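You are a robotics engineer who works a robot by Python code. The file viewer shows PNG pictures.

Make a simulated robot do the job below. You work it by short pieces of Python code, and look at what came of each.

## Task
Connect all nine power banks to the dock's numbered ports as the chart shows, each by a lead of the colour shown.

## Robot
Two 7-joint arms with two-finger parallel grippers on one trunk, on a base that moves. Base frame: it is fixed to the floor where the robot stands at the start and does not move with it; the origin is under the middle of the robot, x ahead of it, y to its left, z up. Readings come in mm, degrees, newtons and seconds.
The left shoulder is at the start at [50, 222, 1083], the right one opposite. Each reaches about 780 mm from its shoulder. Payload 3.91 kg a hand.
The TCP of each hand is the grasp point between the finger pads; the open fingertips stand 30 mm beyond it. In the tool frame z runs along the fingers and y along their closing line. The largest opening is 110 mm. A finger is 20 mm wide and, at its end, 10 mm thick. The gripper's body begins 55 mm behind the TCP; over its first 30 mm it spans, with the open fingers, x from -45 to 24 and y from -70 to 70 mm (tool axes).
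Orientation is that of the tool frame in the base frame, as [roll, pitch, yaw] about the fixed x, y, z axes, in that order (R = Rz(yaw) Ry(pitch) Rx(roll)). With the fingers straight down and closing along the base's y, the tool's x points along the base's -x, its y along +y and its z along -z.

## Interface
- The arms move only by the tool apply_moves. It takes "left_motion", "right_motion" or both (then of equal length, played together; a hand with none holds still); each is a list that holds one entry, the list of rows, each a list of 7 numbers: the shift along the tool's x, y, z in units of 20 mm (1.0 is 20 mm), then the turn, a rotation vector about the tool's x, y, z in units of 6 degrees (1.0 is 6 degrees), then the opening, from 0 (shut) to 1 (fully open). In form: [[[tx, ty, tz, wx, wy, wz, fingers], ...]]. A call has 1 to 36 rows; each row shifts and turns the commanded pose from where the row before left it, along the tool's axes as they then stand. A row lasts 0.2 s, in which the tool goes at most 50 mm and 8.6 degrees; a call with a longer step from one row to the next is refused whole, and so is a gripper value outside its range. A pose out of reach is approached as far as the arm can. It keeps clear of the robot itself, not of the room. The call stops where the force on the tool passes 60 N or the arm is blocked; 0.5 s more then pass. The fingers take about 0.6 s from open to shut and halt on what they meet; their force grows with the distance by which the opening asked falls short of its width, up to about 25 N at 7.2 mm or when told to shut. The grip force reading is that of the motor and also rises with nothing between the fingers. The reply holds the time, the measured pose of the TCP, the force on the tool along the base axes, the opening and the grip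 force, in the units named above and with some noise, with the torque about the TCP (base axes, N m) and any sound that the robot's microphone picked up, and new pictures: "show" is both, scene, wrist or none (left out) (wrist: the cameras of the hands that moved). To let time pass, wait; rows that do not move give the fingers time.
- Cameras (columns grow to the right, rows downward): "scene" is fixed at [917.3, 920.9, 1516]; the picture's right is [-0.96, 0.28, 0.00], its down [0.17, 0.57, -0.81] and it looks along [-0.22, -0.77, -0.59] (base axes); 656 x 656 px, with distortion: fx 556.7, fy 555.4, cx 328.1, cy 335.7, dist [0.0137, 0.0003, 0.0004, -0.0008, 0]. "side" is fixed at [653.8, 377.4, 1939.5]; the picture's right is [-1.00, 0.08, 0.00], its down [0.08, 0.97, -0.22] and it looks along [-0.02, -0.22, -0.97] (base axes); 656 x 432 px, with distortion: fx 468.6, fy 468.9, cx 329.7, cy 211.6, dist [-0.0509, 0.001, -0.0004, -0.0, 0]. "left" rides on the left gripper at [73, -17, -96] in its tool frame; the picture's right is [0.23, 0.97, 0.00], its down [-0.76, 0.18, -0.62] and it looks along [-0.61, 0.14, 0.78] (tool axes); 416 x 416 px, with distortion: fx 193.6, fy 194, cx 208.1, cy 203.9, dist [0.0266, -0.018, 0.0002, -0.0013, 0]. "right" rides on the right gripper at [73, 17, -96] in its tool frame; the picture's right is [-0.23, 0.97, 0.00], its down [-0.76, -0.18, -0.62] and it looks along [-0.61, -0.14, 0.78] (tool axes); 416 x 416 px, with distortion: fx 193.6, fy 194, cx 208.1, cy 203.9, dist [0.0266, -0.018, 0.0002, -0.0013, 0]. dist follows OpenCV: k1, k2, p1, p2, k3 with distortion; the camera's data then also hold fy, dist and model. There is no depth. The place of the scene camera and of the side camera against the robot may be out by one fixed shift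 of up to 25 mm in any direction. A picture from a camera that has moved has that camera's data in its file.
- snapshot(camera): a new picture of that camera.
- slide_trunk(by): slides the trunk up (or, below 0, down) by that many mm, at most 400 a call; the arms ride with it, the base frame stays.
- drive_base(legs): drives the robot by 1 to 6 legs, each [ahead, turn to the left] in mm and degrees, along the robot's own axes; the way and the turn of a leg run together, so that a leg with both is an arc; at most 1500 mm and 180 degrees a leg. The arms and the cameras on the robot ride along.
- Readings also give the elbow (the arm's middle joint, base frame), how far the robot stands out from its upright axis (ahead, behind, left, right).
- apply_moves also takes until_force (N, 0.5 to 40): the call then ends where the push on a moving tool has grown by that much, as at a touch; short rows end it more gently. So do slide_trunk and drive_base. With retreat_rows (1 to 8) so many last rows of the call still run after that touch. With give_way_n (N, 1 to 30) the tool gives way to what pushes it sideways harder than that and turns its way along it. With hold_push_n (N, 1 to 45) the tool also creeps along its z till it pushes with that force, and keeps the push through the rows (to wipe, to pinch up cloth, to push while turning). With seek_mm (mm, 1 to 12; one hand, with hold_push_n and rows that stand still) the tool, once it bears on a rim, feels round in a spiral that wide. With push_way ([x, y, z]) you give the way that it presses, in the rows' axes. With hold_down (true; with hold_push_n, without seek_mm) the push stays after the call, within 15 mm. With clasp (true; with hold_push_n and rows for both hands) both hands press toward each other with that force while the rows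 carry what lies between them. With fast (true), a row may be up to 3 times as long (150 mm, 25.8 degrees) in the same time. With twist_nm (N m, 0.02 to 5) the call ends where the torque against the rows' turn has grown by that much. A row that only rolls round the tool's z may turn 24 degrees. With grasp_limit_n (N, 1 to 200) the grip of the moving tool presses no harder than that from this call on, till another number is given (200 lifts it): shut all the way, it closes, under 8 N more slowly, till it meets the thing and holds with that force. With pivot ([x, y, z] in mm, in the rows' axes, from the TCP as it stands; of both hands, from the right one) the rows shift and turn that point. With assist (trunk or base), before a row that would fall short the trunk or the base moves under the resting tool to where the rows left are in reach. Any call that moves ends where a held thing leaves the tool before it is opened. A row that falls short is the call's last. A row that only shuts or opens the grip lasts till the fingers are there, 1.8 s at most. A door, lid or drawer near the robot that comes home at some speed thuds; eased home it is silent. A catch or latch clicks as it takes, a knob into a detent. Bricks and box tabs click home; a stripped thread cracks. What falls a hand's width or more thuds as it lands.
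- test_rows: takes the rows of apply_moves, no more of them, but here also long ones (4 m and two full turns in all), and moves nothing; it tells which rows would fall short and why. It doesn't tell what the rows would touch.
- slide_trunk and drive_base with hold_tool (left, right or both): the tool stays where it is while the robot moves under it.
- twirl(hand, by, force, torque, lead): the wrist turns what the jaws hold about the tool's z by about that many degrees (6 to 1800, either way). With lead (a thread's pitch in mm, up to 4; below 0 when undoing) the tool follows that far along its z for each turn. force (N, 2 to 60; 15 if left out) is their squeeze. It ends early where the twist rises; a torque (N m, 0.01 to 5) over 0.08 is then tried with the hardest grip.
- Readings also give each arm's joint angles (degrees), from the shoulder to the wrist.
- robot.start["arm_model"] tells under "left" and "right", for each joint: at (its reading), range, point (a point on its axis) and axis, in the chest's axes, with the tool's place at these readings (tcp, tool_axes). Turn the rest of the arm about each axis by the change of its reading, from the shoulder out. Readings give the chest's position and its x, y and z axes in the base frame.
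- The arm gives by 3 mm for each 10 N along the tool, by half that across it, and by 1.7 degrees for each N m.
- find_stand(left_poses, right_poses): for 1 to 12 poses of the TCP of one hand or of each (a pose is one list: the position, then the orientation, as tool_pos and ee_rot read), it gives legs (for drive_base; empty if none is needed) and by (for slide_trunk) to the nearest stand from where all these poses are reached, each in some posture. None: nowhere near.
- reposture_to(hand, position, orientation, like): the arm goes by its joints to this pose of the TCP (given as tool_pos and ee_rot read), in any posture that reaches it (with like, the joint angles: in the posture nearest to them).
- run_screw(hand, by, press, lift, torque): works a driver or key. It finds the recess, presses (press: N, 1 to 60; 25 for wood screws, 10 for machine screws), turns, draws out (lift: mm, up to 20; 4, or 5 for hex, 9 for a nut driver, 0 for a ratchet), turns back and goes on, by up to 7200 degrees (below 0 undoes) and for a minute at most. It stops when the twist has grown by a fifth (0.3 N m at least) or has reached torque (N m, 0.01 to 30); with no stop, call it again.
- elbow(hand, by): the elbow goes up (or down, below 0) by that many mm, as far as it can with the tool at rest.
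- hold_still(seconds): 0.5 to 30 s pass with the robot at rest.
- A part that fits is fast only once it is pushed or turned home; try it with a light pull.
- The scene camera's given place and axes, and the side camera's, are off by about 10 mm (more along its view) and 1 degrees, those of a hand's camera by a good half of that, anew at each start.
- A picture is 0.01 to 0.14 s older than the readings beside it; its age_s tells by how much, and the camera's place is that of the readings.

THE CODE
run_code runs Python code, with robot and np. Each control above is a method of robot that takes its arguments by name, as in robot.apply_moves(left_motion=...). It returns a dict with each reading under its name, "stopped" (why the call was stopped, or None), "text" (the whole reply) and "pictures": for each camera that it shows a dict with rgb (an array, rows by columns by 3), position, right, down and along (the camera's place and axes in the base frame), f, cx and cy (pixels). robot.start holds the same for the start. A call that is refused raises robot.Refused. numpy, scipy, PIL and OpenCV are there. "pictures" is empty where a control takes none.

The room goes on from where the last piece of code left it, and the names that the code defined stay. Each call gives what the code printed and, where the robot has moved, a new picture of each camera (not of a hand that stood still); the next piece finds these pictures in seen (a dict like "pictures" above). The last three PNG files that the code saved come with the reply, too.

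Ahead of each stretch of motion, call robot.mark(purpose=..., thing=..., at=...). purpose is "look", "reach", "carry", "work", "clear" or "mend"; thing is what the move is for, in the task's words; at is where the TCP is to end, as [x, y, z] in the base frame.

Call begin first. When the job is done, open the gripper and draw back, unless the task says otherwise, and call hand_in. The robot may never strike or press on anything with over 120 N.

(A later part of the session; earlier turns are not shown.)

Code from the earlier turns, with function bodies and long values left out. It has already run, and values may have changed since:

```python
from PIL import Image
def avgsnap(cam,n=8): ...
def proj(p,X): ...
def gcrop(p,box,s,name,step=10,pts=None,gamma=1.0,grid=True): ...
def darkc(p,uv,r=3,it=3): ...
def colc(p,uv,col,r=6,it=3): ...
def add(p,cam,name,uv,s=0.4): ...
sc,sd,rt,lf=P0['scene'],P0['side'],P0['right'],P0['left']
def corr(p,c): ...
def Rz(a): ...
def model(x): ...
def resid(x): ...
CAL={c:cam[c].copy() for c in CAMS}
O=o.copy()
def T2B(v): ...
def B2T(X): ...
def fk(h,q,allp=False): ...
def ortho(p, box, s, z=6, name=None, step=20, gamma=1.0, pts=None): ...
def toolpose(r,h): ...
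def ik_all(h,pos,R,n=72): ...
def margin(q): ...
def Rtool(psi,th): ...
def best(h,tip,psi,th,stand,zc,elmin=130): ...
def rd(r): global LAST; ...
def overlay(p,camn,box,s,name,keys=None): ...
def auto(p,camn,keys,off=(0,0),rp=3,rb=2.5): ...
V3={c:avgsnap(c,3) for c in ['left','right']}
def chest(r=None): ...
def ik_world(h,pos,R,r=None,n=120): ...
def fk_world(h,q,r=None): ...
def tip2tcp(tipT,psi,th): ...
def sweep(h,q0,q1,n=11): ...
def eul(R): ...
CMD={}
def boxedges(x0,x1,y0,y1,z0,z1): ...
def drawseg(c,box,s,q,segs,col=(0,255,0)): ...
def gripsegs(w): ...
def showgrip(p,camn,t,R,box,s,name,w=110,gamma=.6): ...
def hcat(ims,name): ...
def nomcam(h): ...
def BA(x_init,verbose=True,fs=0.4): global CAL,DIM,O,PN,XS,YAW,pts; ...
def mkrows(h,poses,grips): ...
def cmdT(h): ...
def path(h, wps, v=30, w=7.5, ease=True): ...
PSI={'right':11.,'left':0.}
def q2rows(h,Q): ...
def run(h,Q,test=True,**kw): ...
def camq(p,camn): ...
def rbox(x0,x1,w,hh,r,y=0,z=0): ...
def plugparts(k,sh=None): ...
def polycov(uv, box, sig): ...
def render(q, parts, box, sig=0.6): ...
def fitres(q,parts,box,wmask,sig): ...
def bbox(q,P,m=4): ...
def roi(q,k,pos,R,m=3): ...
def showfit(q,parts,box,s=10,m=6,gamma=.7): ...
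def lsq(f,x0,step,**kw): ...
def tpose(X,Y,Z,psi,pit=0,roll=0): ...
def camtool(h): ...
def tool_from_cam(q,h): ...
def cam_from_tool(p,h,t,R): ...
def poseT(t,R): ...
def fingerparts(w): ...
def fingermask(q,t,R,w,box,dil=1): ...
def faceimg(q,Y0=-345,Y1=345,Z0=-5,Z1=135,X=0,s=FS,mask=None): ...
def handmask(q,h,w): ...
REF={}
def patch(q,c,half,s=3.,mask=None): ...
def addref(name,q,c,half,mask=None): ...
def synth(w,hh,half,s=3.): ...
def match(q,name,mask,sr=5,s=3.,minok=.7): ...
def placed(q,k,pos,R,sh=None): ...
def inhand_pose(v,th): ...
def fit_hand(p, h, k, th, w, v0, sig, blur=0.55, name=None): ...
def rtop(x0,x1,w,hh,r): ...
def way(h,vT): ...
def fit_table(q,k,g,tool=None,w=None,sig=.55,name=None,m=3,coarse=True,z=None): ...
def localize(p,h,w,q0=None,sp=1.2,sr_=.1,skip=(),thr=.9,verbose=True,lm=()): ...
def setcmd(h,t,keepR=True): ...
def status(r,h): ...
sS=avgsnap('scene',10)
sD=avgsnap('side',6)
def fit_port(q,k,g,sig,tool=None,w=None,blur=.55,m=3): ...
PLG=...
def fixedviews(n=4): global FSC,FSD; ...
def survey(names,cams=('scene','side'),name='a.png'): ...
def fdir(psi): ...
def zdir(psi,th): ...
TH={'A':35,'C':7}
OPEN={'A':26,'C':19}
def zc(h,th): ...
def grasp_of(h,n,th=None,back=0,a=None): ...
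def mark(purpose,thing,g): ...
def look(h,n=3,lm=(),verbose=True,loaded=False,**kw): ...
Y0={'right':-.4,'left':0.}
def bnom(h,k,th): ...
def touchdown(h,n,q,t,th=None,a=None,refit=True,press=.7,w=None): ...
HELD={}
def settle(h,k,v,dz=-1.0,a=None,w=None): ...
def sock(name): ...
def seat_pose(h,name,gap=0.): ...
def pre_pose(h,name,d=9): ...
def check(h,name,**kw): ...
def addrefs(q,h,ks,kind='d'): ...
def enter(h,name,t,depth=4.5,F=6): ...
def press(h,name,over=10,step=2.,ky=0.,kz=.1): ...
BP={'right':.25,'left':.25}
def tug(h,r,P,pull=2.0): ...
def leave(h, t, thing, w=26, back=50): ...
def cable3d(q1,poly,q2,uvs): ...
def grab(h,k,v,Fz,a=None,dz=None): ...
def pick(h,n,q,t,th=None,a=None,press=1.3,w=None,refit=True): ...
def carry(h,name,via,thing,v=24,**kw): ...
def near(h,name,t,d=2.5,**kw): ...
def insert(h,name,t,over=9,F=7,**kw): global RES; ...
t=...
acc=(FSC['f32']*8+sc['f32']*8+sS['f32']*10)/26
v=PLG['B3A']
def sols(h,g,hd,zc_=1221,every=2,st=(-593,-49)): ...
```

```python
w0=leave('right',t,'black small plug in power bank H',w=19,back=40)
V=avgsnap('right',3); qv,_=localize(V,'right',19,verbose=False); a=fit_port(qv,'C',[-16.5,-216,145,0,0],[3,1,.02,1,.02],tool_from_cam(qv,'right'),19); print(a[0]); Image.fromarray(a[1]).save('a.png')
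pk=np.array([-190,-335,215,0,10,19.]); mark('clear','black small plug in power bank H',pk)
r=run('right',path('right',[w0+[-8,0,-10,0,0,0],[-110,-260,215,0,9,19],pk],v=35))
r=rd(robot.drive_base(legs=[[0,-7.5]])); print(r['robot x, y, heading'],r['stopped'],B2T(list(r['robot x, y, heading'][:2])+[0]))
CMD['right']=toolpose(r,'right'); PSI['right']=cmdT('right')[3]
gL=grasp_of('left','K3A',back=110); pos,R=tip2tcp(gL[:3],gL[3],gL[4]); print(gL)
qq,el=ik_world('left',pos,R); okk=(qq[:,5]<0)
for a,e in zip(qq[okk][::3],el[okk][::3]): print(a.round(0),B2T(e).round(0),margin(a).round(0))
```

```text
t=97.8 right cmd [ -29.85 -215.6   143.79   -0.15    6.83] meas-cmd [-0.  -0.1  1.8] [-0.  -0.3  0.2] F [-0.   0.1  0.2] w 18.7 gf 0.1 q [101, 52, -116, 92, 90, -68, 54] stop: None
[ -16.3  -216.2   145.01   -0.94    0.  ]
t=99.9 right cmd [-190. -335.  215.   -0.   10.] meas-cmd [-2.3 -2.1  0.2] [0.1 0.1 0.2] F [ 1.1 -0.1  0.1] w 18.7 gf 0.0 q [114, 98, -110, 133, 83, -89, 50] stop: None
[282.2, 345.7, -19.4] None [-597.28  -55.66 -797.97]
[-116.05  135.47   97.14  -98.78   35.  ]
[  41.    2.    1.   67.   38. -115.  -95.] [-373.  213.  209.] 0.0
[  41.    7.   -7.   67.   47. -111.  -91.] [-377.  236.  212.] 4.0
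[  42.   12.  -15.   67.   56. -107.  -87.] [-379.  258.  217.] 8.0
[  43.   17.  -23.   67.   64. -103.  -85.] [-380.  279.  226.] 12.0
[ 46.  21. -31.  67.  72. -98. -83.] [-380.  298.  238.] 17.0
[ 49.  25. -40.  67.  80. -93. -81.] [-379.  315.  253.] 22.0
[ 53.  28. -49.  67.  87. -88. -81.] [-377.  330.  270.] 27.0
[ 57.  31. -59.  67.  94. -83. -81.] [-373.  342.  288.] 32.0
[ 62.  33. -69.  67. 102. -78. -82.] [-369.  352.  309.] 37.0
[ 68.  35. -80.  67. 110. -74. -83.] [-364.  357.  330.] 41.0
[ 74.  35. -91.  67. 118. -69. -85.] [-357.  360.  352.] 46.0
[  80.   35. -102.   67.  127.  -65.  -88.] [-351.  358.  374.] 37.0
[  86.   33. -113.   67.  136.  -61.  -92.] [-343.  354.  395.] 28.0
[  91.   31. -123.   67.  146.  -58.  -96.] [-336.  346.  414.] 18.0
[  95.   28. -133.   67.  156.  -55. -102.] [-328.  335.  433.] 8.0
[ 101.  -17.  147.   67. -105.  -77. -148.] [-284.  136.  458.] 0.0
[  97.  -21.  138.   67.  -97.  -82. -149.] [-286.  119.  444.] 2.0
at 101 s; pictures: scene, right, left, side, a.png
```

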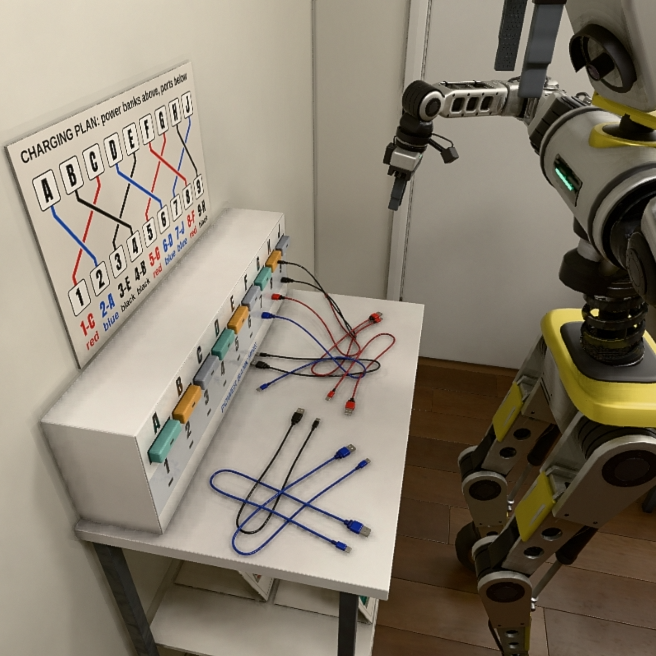

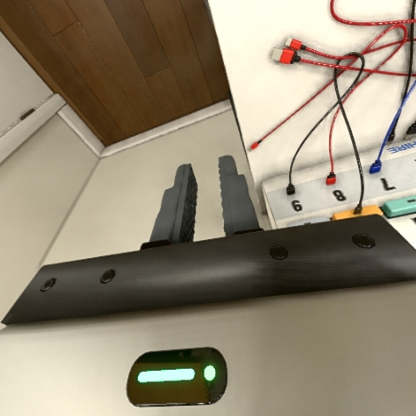

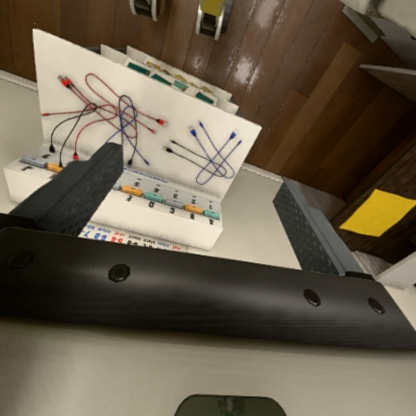

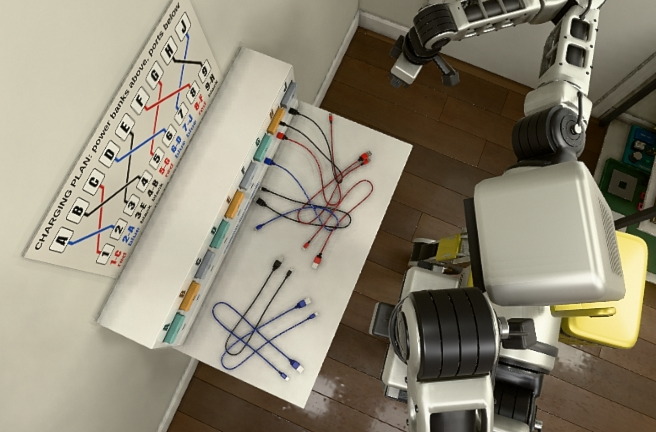

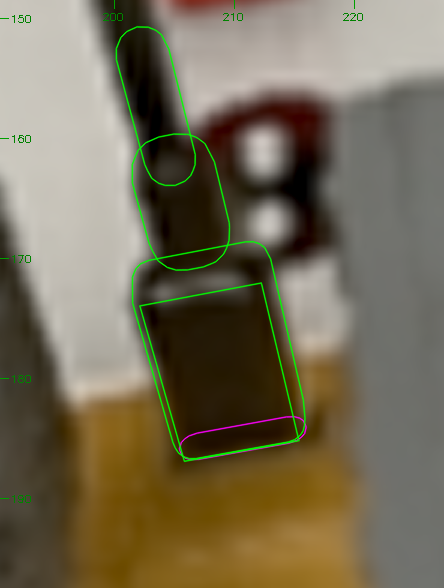

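```python
gL=np.array([-150,175,135,-20,35.]); pos,R=tip2tcp(gL[:3],gL[3],gL[4])
qq,el=ik_world('left',pos,R); okk=(qq[:,5]<0)
for a,e in zip(qq[okk][::4],el[okk][::4]): print(a.round(0),B2T(e).round(0),margin(a).round(0))
qs=qq[okk]; q1=qs[np.argmin(np.abs(qs[:,0]-80))]; print(q1); sweep('left',np.array(LAST['left_joint angles']),q1)
```

```text
[  13.    0.    0.  119.   16. -100.  -21.] [-493.  186.  137.] 15.0
[ 13.  10.  -6. 119.  24. -97. -11.] [-499.  236.  142.] 18.0
[ 15.  21. -13. 119.  30. -92.  -2.] [-501.  284.  157.] 23.0
[ 18.  30. -21. 119.  36. -86.   7.] [-499.  328.  181.] 25.0
[ 24.  39. -30. 119.  40. -80.  16.] [-494.  367.  213.] 25.0
[ 32.  48. -42. 119.  44. -72.  24.] [-485.  398.  252.] 25.0
[ 44.  54. -58. 119.  47. -65.  31.] [-473.  421.  296.] 25.0
[ 62.  58. -79. 119.  49. -57.  39.] [-459.  434.  343.] 25.0
[  81.   58. -102.  119.   50.  -49.   48.] [-443.  436.  391.] 25.0
[  98.   54. -122.  119.   49.  -41.   58.] [-425.  428.  438.] 25.0
[ 110.   48. -138.  119.   45.  -33.   69.] [-407.  409.  481.] 9.0
[  15.  -20.   14.  119.    0. -103.  -42.] [-472.   89.  156.] 3.0
[  14.  -10.    7.  119.    8. -102.  -31.] [-484.  136.  142.] 13.0
[-65. 136.  36. 119.  42. -30.  77.] [-399.  396.  501.] 1.0
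[-58. 145.  25. 119.  31. -23.  95.] [-382.  365.  537.] 2.0
[  80.89   58.1  -101.51  119.19   50.02  -49.08   47.89]
0.0 tip [-382.  123.  571.] cam [-456.  129.  697.] wrist [-382.  123.  791.] elbow [-508.  344.  655.]
0.1 tip [-365.   67.  549.] cam [-422.   97.  680.] wrist [-337.  138.  755.] elbow [-482.  357.  635.]
0.2 tip [-347.   17.  547.] cam [-380.   71.  679.] wrist [-299.  153.  713.] elbow [-460.  370.  611.]
0.3 tip [-317.  -19.  557.] cam [-322.   60.  681.] wrist [-268.  166.  666.] elbow [-441.  381.  585.]
0.4 tip [-268.  -35.  566.] cam [-251.   69.  668.] wrist [-244.  178.  616.] elbow [-428.  392.  556.]
0.5 tip [-205.  -31.  558.] cam [-178.   97.  625.] wrist [-229.  188.  564.] elbow [-419.  402.  527.]
0.6 tip [-139.   -7.  520.] cam [-124.  136.  548.] wrist [-221.  197.  511.] elbow [-415.  410.  497.]
0.7 tip [-86.  32. 449.] cam [-106.  177.  447.] wrist [-222.  204.  458.] elbow [-416.  418.  468.]
0.8 tip [-64.  79. 349.] cam [-130.  210.  342.] wrist [-231.  210.  407.] elbow [-421.  425.  440.]
0.9 tip [-85. 128. 238.] cam [-189.  230.  255.] wrist [-246.  215.  359.] elbow [-430.  431.  414.]
1.0 tip [-150.  175.  135.] cam [-268.  236.  196.] wrist [-269.  218.  315.] elbow [-443.  436.  391.]
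at 101 s; pictures: none, as the robot has not moved
```

```python
mark('reach','black lead for 4-B, big plug',gL)
r=rd(robot.reposture_to(hand='left',position=pos.tolist(),orientation=eul(R),like=q1.tolist())); CMD['left']=(pos.copy(),R.copy()); PSI['left']=-20.; status(r,'left')
L1=avgsnap('left',6); L1r=r
ql,ob=localize(L1,'left',110,thr=.85); print(poseT(*tool_from_cam(ql,'left')),poseT(*tool_from_cam(corr(L1,CAL['left']),'left')),poseT(*toolpose(r,'left')))
gcrop(L1,(0,0,416,300),3,'a.png',20,pts=proj(ql,T2B(np.array([REF[k]['c'] for k in REF]))))
```

```text
t=105.3 left cmd [-150.  175.  135.  -20.   35.] meas-cmd [-0.2  0.  -0.7] [ 0.2 -0.1  0.1] F [-0.3  0.2 -0.6] w 110.1 gf 0.0 q [76, 58, -96, 119, 49, -51, 47] stop: None
 loc d3(0.99 -0.1 0.1) d4(0.98 -0.1 -0.0) d5(0.98 -0.0 -0.1) d8(0.97 -0.0 -0.0) t0(0.95 -0.1 0.0) t1(0.95 -0.0 0.0) t2(0.91 -0.1 0.0) t3(0.93 -0.0 -0.1) p1(0.98 0.1 0.0) p2(0.98 0.1 0.0) b2(0.99 0.0 -0.0) p3(0.98 0.0 0.0) b3(0.99 0.0 -0.1) p4(0.97 0.1 0.0) b4(0.98 -0.0 -0.0) b5(0.98 0.1 0.0) | shift [-1.13  1.42 -1.67] [0.04 0.02 0.06]
[-150.34  174.73  134.18  -20.01   35.01    0.1 ] [-149.17  173.25  135.95  -20.01   35.07    0.04] [-150.2   175.12  134.25  -19.95   35.      0.16]
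at 105 s; pictures: scene, left, side, a.png
```

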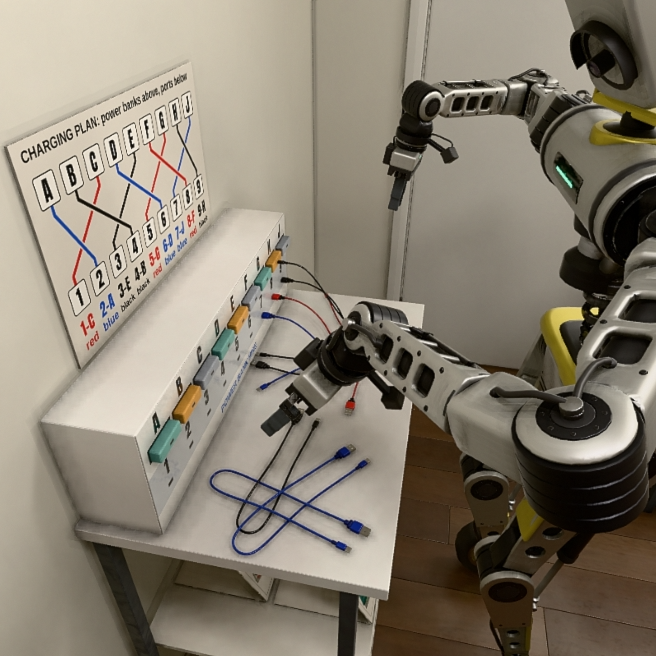

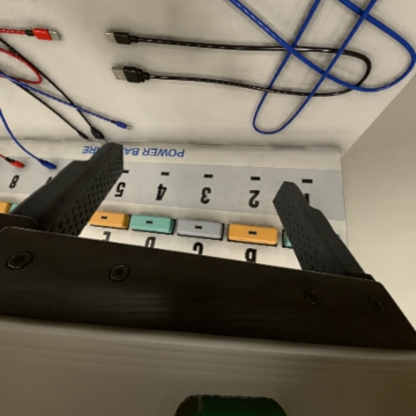

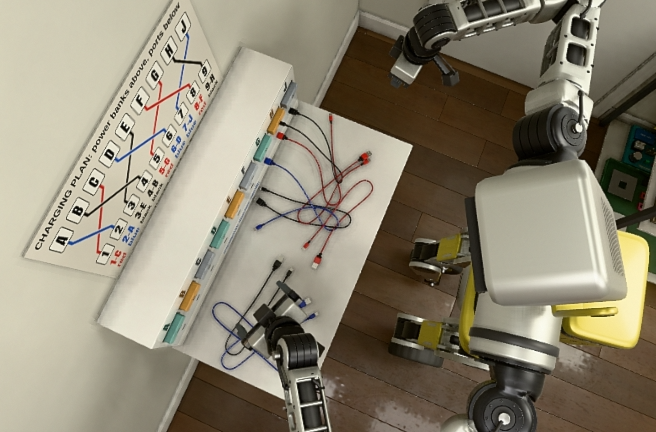

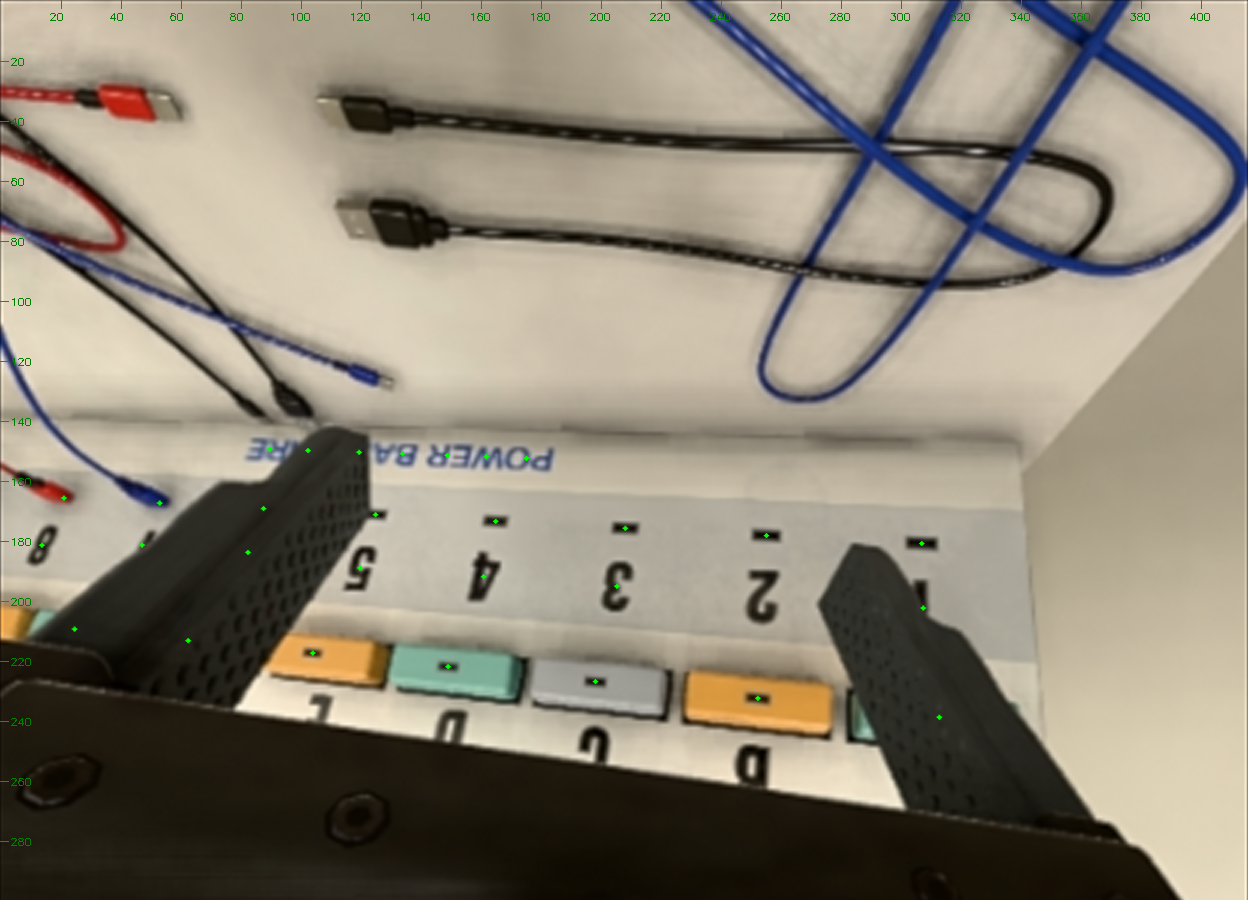

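```python
print(addrefs(ql,'left',[2]))
for n in('K3A','K3C'): print(n,fit_table(ql,n[2],PLG[n])[0],PLG[n])
def goto_pre(h,n,thing,via=(),th=None,yaw=None,back=20,w=None,v=28):
    k=n[2]; w=w or OPEN[k]; g=grasp_of(h,n,th,back=back); g2=grasp_of(h,n,th,back=back+30)
    if yaw is not None: d=360*np.round((yaw-g[3])/360); g[3]+=d; g2[3]+=d
    mark('reach',thing,g); Q=path(h,list(via)+[np.r_[g2,w],np.r_[g,w]],v=v); return run(h,np.vstack([Q,Q[-1]]))
r=goto_pre('left','K3A','black lead for 4-B, big plug')
q,t,P,ob=look('left',lm=['K3A','K3C'])
a=fit_table(q,'A',PLG['K3A'],t,26,name='a.png'); print(a[:2])
```

```text
[(2, (10, 16))]
K3A [-127.34   62.54  -98.26] [-127.34   62.35  -98.78]
K3C [-162.07   72.77  -98.29] [-161.98   72.77  -98.25]
t=108.7 left cmd [-123.93   84.46   23.42  -98.78   35.  ] meas-cmd [-1.8  1.  -0.6] [ 0.1  0.1 -0.1] F [-0.1  0.7  0.5] w 26.2 gf 0.0 q [66, 27, -93, 63, 115, -61, -85] stop: None
 loc t0(0.94 -0.4 0.0) t1(0.95 -0.3 0.1) t2(0.95 -0.2 0.1) t3(0.95 -0.1 0.1) t4(0.90 -0.1 -0.0) p4(0.99 0.2 -0.0) p5(0.98 0.1 -0.1) K3A(1.00 0.1 -0.0) K3C(1.00 -0.1 -0.0) | shift [ 2.14  1.73 -1.78] [-0.02  0.   -0.12]
  tool [-124.07   85.77   22.11  -98.86   34.97   -0.27] cmd [-123.93   84.46   23.42  -98.78   35.  ]
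(array([-127.22,   62.27,  -97.18]), np.float64(12.584485593334499))
at 109 s; pictures: scene, left, side, a.png
```

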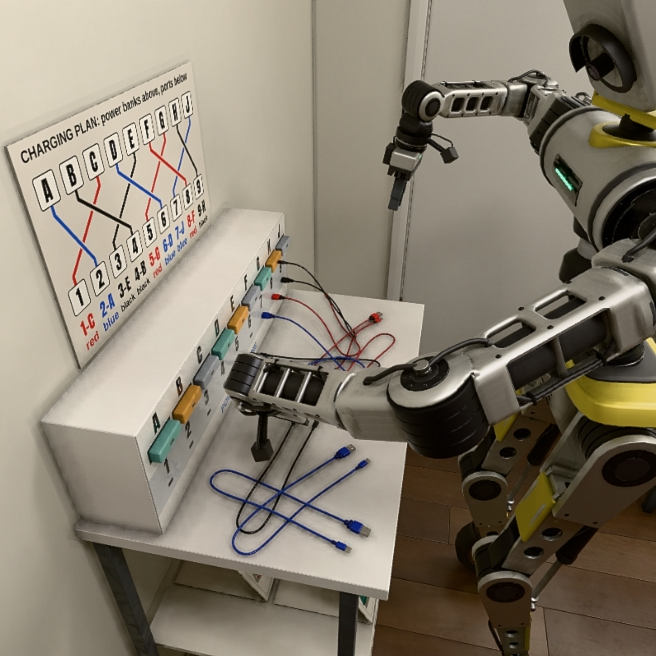

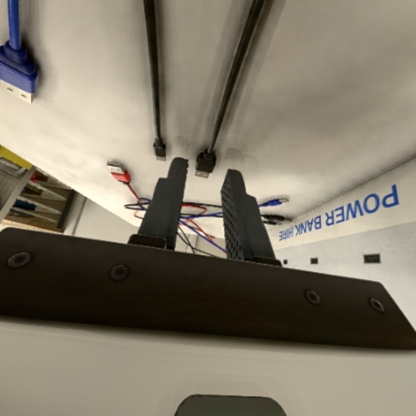

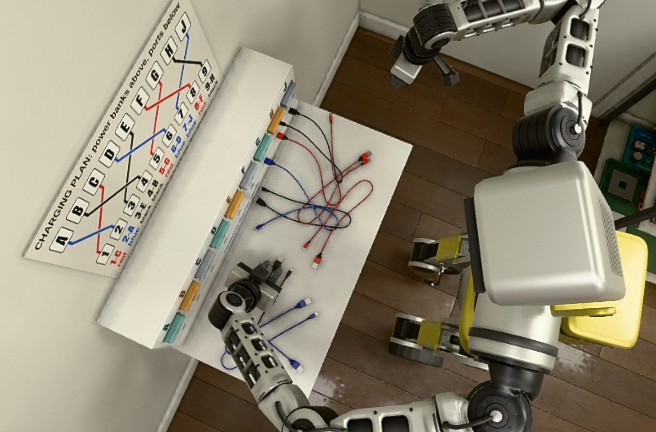

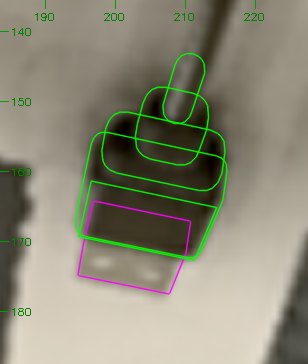

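```python
setcmd('left',t,keepR=False); PLG['K3A']=np.array([-127.25,62.3,-98.3])
v,Fz,im=touchdown('left','K3A',q,t,press=1.3,refit=False)
q,t,P,ob=look('left',lm=['K3A','K3C']); Image.fromarray(im).save('a.png')
```

```text
t=110.1 left cmd [-125.68   73.09    5.74  -98.3    35.  ] meas-cmd [-2.  -1.1  2.3] [-0.3 -0.4 -0.2] F [-0.8  0.2  2.1] w 26.2 gf 0.2 q [66, 25, -94, 61, 116, -58, -86] stop: None
  in hand [10.87 -1.95 -3.09 -0.01  0.71] Fz 2.09
 loc t0(0.93 -0.1 -0.2) t1(0.95 -0.0 -0.0) t2(0.94 -0.0 0.0) t3(0.95 0.1 0.1) t4(0.93 0.1 0.1) K3A(1.00 0.4 0.1) K3C(1.00 -0.3 0.0) | shift [ 2.87  2.12 -0.59] [-0.02  0.06 -0.05]
  tool [-123.79   72.73    7.22  -98.4    35.21    0.4 ] cmd [-125.68   73.09    5.74  -98.3    35.  ]
at 110 s; pictures: scene, left, side, a.png
```

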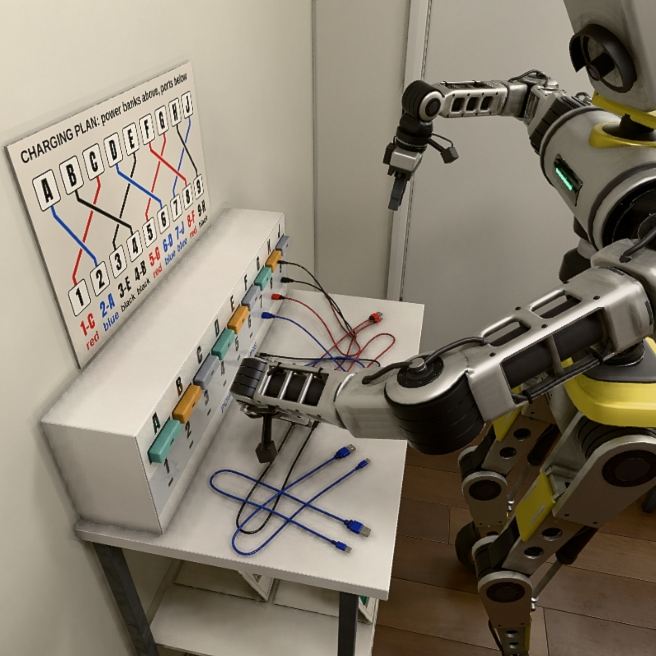

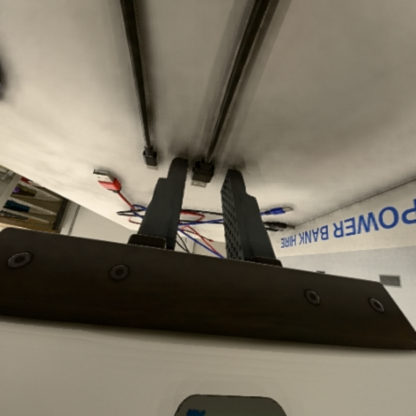

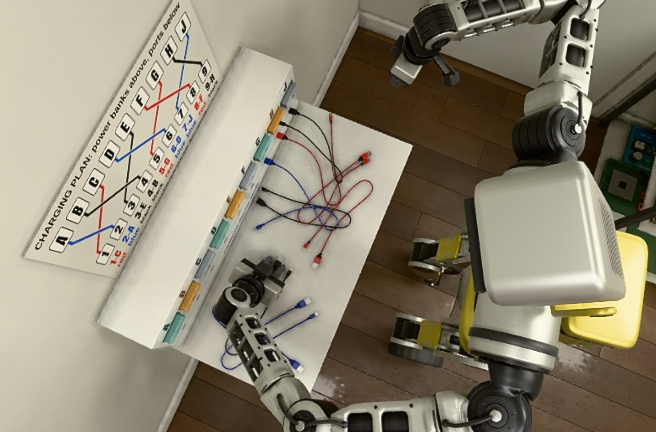

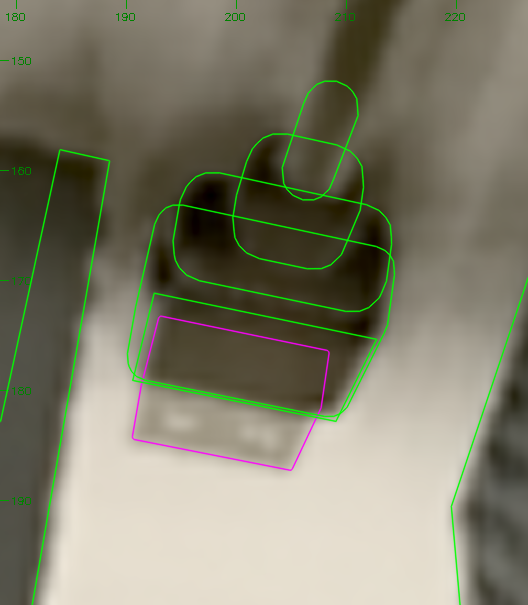

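```python
v,im2=grab('left','A',v,Fz)
vv,im3=fit_hand(HELD['left']['pic'],'left','A',35,LAST['left_grip_width'],v,[3,2,.02,.02,.3]); print(vv); hcat([im2,im3],'b.png')
if abs(LAST['left_grip_width']-15.1)<1 and abs(v[0]-11)<1.5:
    r=carry('left','4',[[-120,78,32,-90,35],[-92,82,56,-50,35],[-56,75,64,-10,35]],'black lead, big plug to port 4')
    q,t,P,ob=check('left','4')
    vv,im3=fit_hand(q,'left','A',35,LAST['left_grip_width'],v,[3,2,.02,.02,.3]); print(vv)
```

```text
shift [-1.93  0.28 -0.04]
t=111.0 left cmd [-127.61   73.37    5.69  -98.3    35.  ] meas-cmd [ 0.1 -1.2  3.2] [-0.3 -0.3 -0.1] F [-1.1  0.   2.9] w 15.2 gf 25.1 q [66, 26, -94, 61, 116, -58, -86] stop: None
  held [11.57  0.43 -3.08 -0.   -0.13]
[11.56  0.45 -3.08 -0.   -0.21]
t=114.5 left cmd [-32.57  72.    62.83  -0.    35.  ] meas-cmd [ 0.8 -0.7  1.7] [ 0.  -0.2  0. ] F [-0.  -0.  -0.1] w 15.1 gf 25.1 q [72, 20, -98, 83, 39, -58, 73] stop: None
 loc d3(0.98 -0.0 0.0) d5(0.98 -0.0 -0.0) t1(0.92 -0.1 -0.1) t2(0.94 -0.2 -0.0) t3(0.94 0.0 -0.0) t4(0.96 -0.0 -0.2) t5(0.97 0.0 0.1) t6(0.93 -0.0 0.1) p1(0.99 -0.1 -0.0) p2(0.99 -0.1 -0.0) p3(0.99 0.0 0.1) p5(0.99 0.1 0.0) d2(0.99 0.2 0.0) | shift [-0.73 -0.04 -1.52] [ 0.02 -0.09  0.02]
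  tool [-32.07  69.7   63.8   -0.07  35.22  -0.05] cmd [-32.57  72.    62.83  -0.    35.  ]
  held was [11.57  0.43 -3.08 -0.   -0.13] now [11.5   0.44 -3.08 -0.01 -0.47] [11.64  0.12 -3.23 -1.17 -0.03]
  off [ 0.5  -2.3   0.97 -0.07  0.22]
[11.5   0.44 -3.08 -0.01 -0.47]
at 115 s; pictures: scene, left, side, b.png, a.png
```

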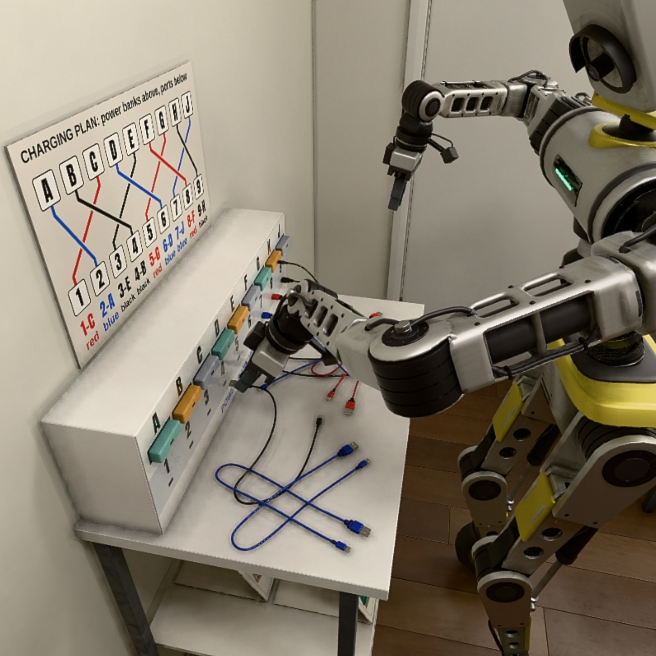

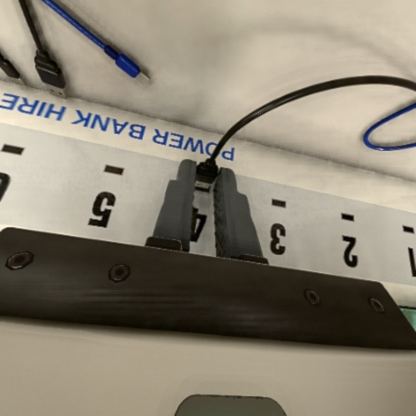

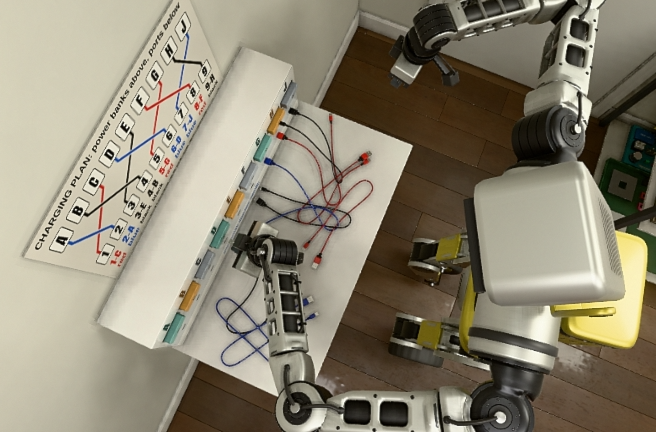

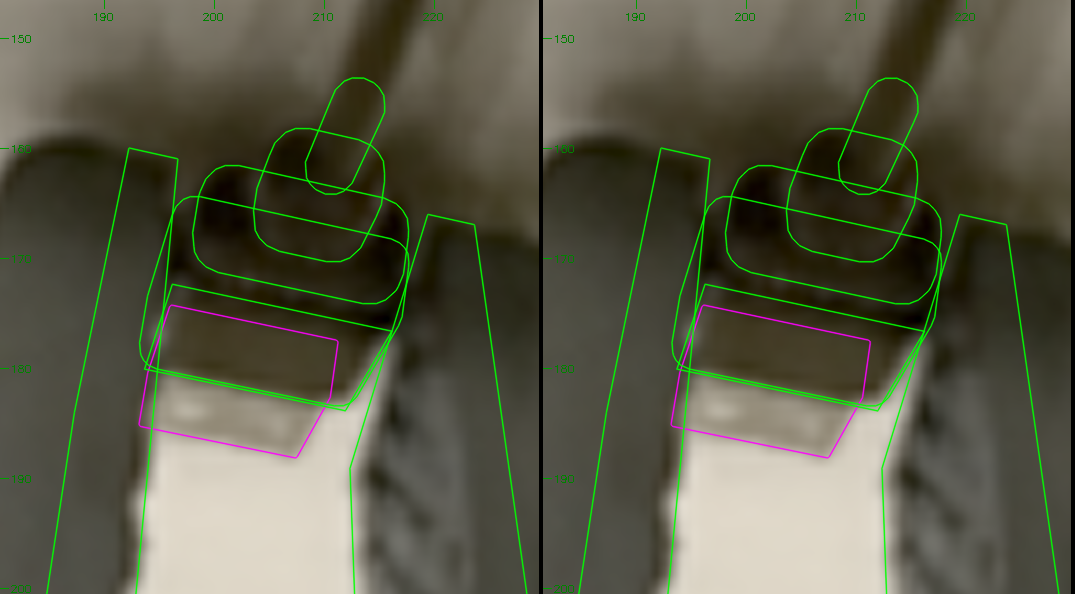

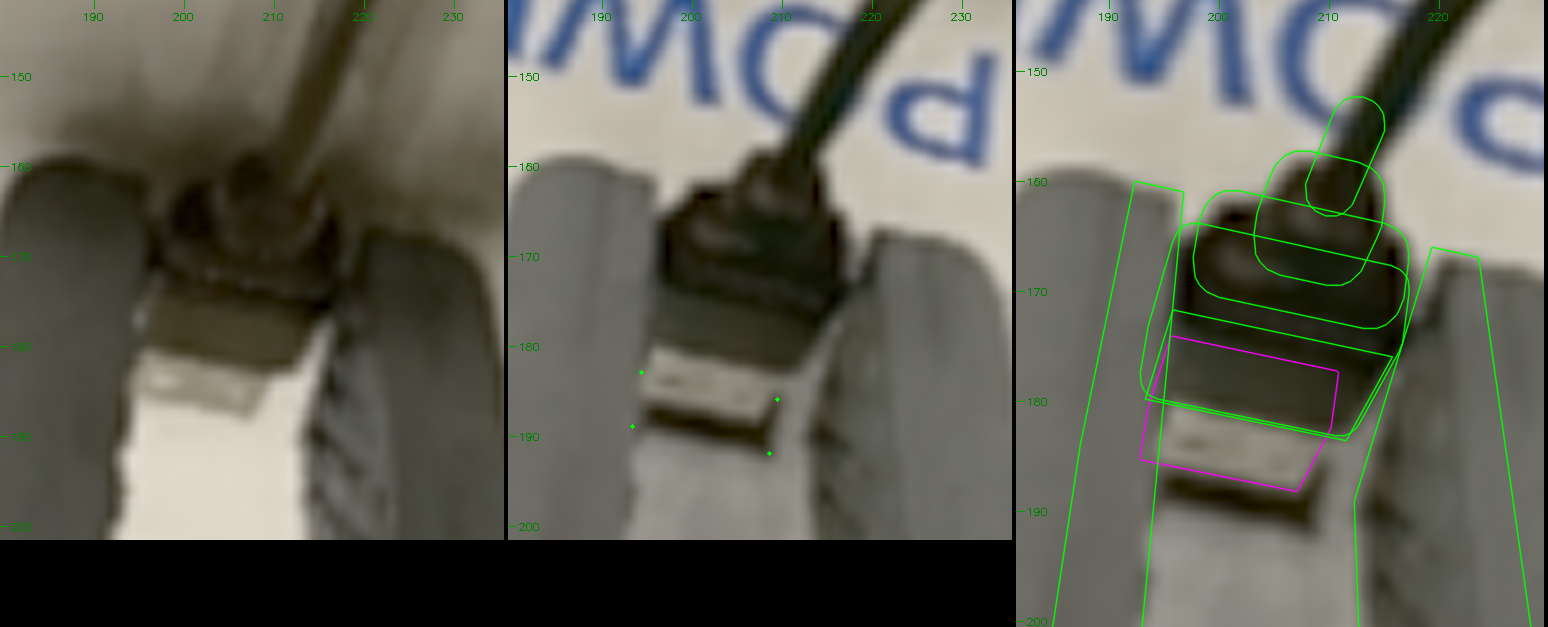

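```python
Y0['left']=0.25
ok=insert('left','4',t); print(ok); q,t,P,r=RES
```

```text
t=115.4 left cmd [-26.07  71.75  62.83   0.07  34.78] meas-cmd [-1.3  1.7  0.1] [ 0.  -0.4 -0.1] F [ 0.1  0.  -0.7] w 15.1 gf 24.8 q [72, 20, -98, 81, 40, -58, 72] stop: None
 loc d3(0.98 -0.0 -0.0) d5(0.97 -0.0 -0.0) t1(0.91 -0.0 -0.1) t2(0.93 -0.1 -0.0) t3(0.94 0.0 -0.1) t4(0.96 -0.0 -0.3) t5(0.97 -0.0 0.0) t6(0.95 -0.1 0.1) p2(0.99 -0.2 -0.0) p3(0.99 -0.0 0.1) p5(0.99 0.2 0.0) d2(0.99 0.2 0.0) | shift [-0.43 -0.91 -1.85] [ 0.02 -0.05 -0.01]
  tool [-26.88  71.84  61.88  -0.14  35.21  -0.03] cmd [-26.07  71.75  62.83   0.07  34.78]
  off [-0.81  0.09 -0.95 -0.14  0.21]
t=117.0 left cmd [-19.07  71.75  62.83   0.07  34.78] meas-cmd [-2.   1.4  1. ] [ 0.  -0.4 -0.1] F [-3.5  0.3  0. ] w 15.1 gf 25.4 q [72, 19, -98, 79, 41, -57, 70] stop: None
  depth 2.9 tool [-20.65  71.88  63.09  -0.18  35.11  -0.05]
t=119.3 left cmd [-2.57 71.75 63.73  0.07 34.78] meas-cmd [-7.6  0.9  2. ] [0.1 0.9 0.4] F [-19.    1.2   2. ] w 15.1 gf 24.8 q [72, 17, -97, 75, 44, -57, 67] stop: None
  > heard: snap
  gap -0.50 tool [-11.07  71.29  63.47   0.32  33.77   0.05]
t=120.4 left cmd [-14.44  71.75  63.21   0.07  34.78] meas-cmd [3.5 0.3 1.2] [-0.1 -0.2  0.2] F [ 3.4 -0.4 -3.3] w 15.1 gf 24.8 q [72, 18, -97, 77, 42, -57, 69] stop: None
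  moved under pull -0.11 [-11.19  71.34  63.12   0.26  35.02  -0.06]
True
at 120 s; pictures: scene, left, side, a.png
```

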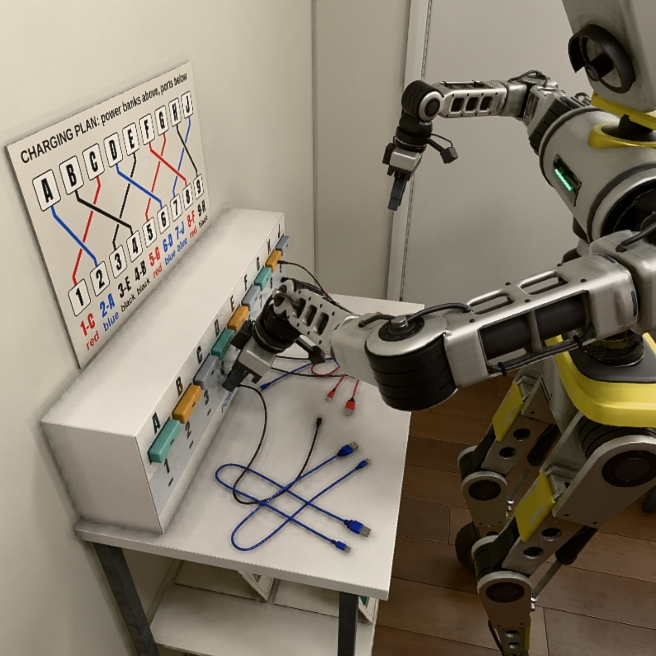

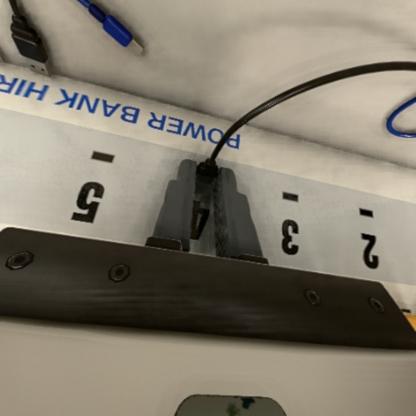

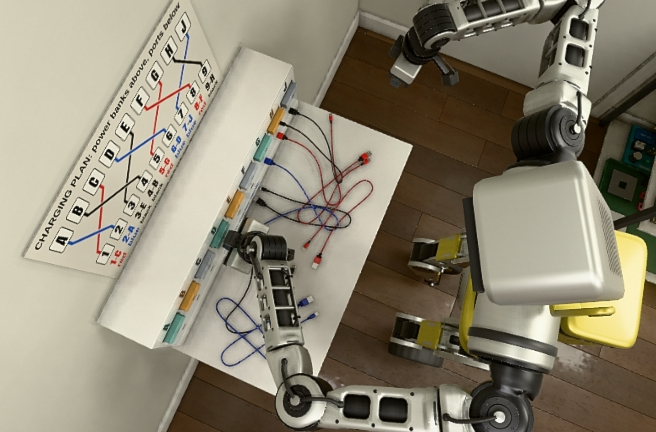

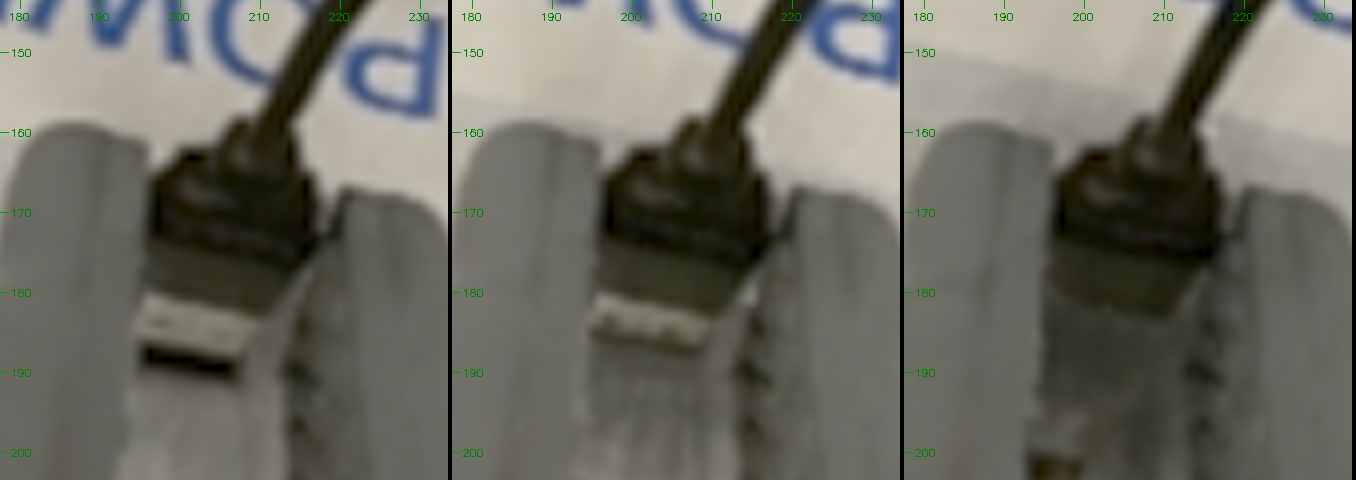

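```python
Y0['left']=0.5; BP['left']=0.
fixedviews(4); survey(['B3A','B3C','B2A','B2C','K3C'],('scene',),name='b.png')
w0=leave('left',t,'black big plug in port 4',back=45)
r=goto_pre('left','B3A','blue lead for 2-A, big plug',via=[w0,[-130,150,115,-60,35,26],[-205,235,100,-150,35,26]],yaw=-197)
if r:
    q,t,P,ob=look('left',lm=['B3A','B3C'])
    a=fit_table(q,'A',PLG['B3A'],t,26,name='a.png'); print(a[:2])
```

```text
B3A [-270.6  269.7  162.4] rms 11
B3C [-253.6  302.3  162.2] rms 11
B2A [-229.5  121.3 -130.7] rms 9
B2C [-258.2  144.9 -127. ] rms 8
K3C [-165.5   71.3  -86.8] rms 10
t=121.4 left cmd [-14.44  71.75  63.21   0.07  34.78] meas-cmd [2.2 0.7 0.3] [-0.1 -0.2  0.2] F [-0.5 -0.   0. ] w 25.6 gf 0.1 q [72, 18, -97, 77, 42, -57, 69] stop: None
t=128.0 left cmd [-249.26  262.95   23.42  162.41   35.  ] meas-cmd [-1.   0.1  0.2] [ 0.1 -0.4  0.3] F [-0.2  0.2 -0.2] w 25.6 gf 0.2 q [74, 32, -108, 71, 94, -95, -165] stop: None
 loc B3A(1.00 0.3 0.0) B3C(1.00 -0.3 -0.1) | shift [ 3.55  0.05 -2.12] [ 0.04 -0.    0.  ]
  tool [-246.55  262.61   22.25  162.65   34.67   -0.25] cmd [-249.26  262.95   23.42  162.41   35.  ]
(array([-270.61,  269.9 ,  163.12]), np.float64(15.03432679527633))
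at 128 s; pictures: scene, left, side, b.png, a.png
```

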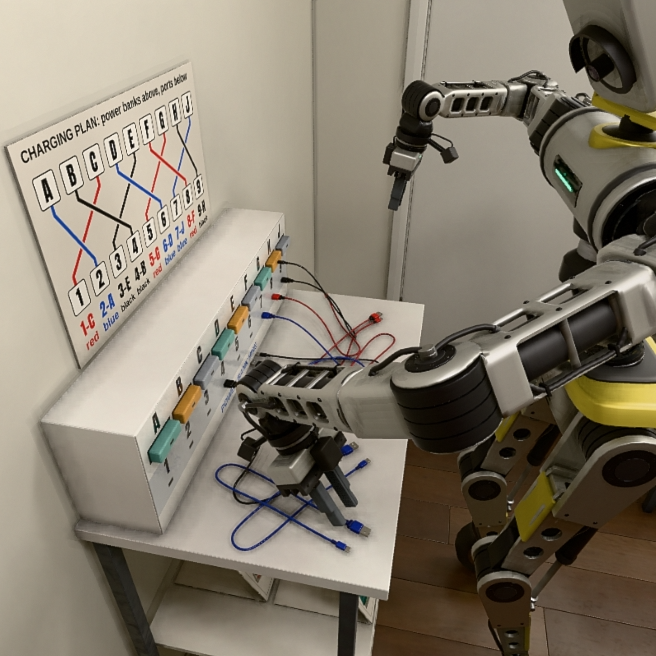

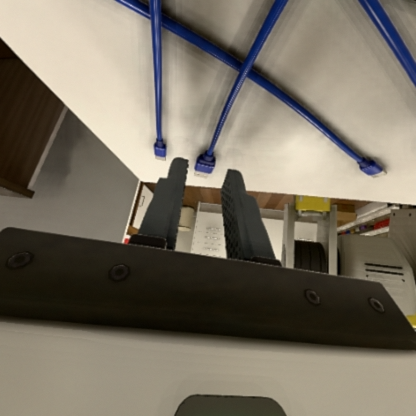

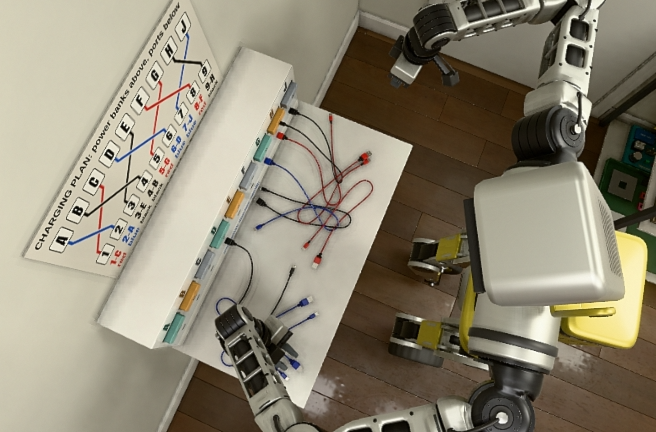

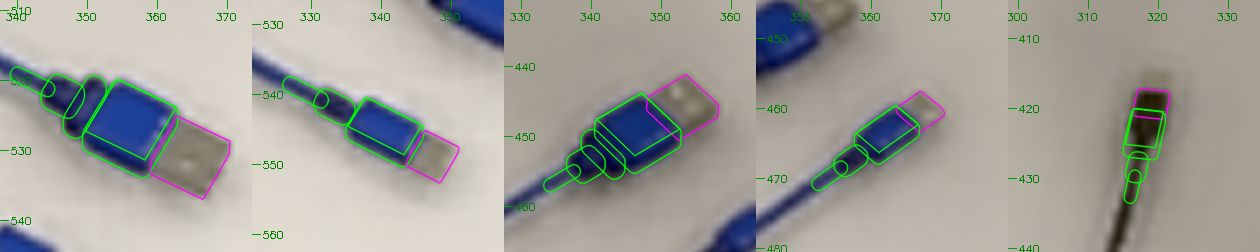

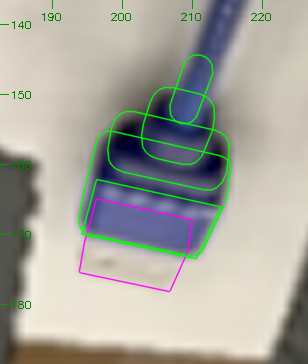

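```python
ok=pick('left','B3A',q,t,refit=False); print(ok)
if ok:
    r=carry('left','2',[[-254,262,35,-190,35],[-222,210,72,-130,35],[-150,175,88,-70,35],[-75,205,72,-15,35]],'blue lead, big plug to port 2')
    if r: q,t,P,ob=check('left','2')
```

```text
t=129.4 left cmd [-260.05  266.9     5.74  162.41   35.  ] meas-cmd [-3.1  0.   1.5] [-0.4  0.1 -0.2] F [-1.8 -0.6  1.9] w 25.9 gf 0.0 q [72, 34, -108, 72, 93, -93, -166] stop: None
  in hand [12.62  0.98 -3.09  0.   -0.01] Fz 1.91
  shift [-1.64  0.52 -0.12]
t=130.3 left cmd [-261.69  267.42    5.62  162.41   35.  ] meas-cmd [-1.9  2.2  2. ] [-0.3 -0.2 -0.1] F [1.9 0.6 2.4] w 15.3 gf 24.8 q [72, 34, -108, 72, 93, -93, -166] stop: None
  held [13.39  0.24 -3.09  0.   -0.27]
False
at 130 s; pictures: scene, left, side, b.png
```

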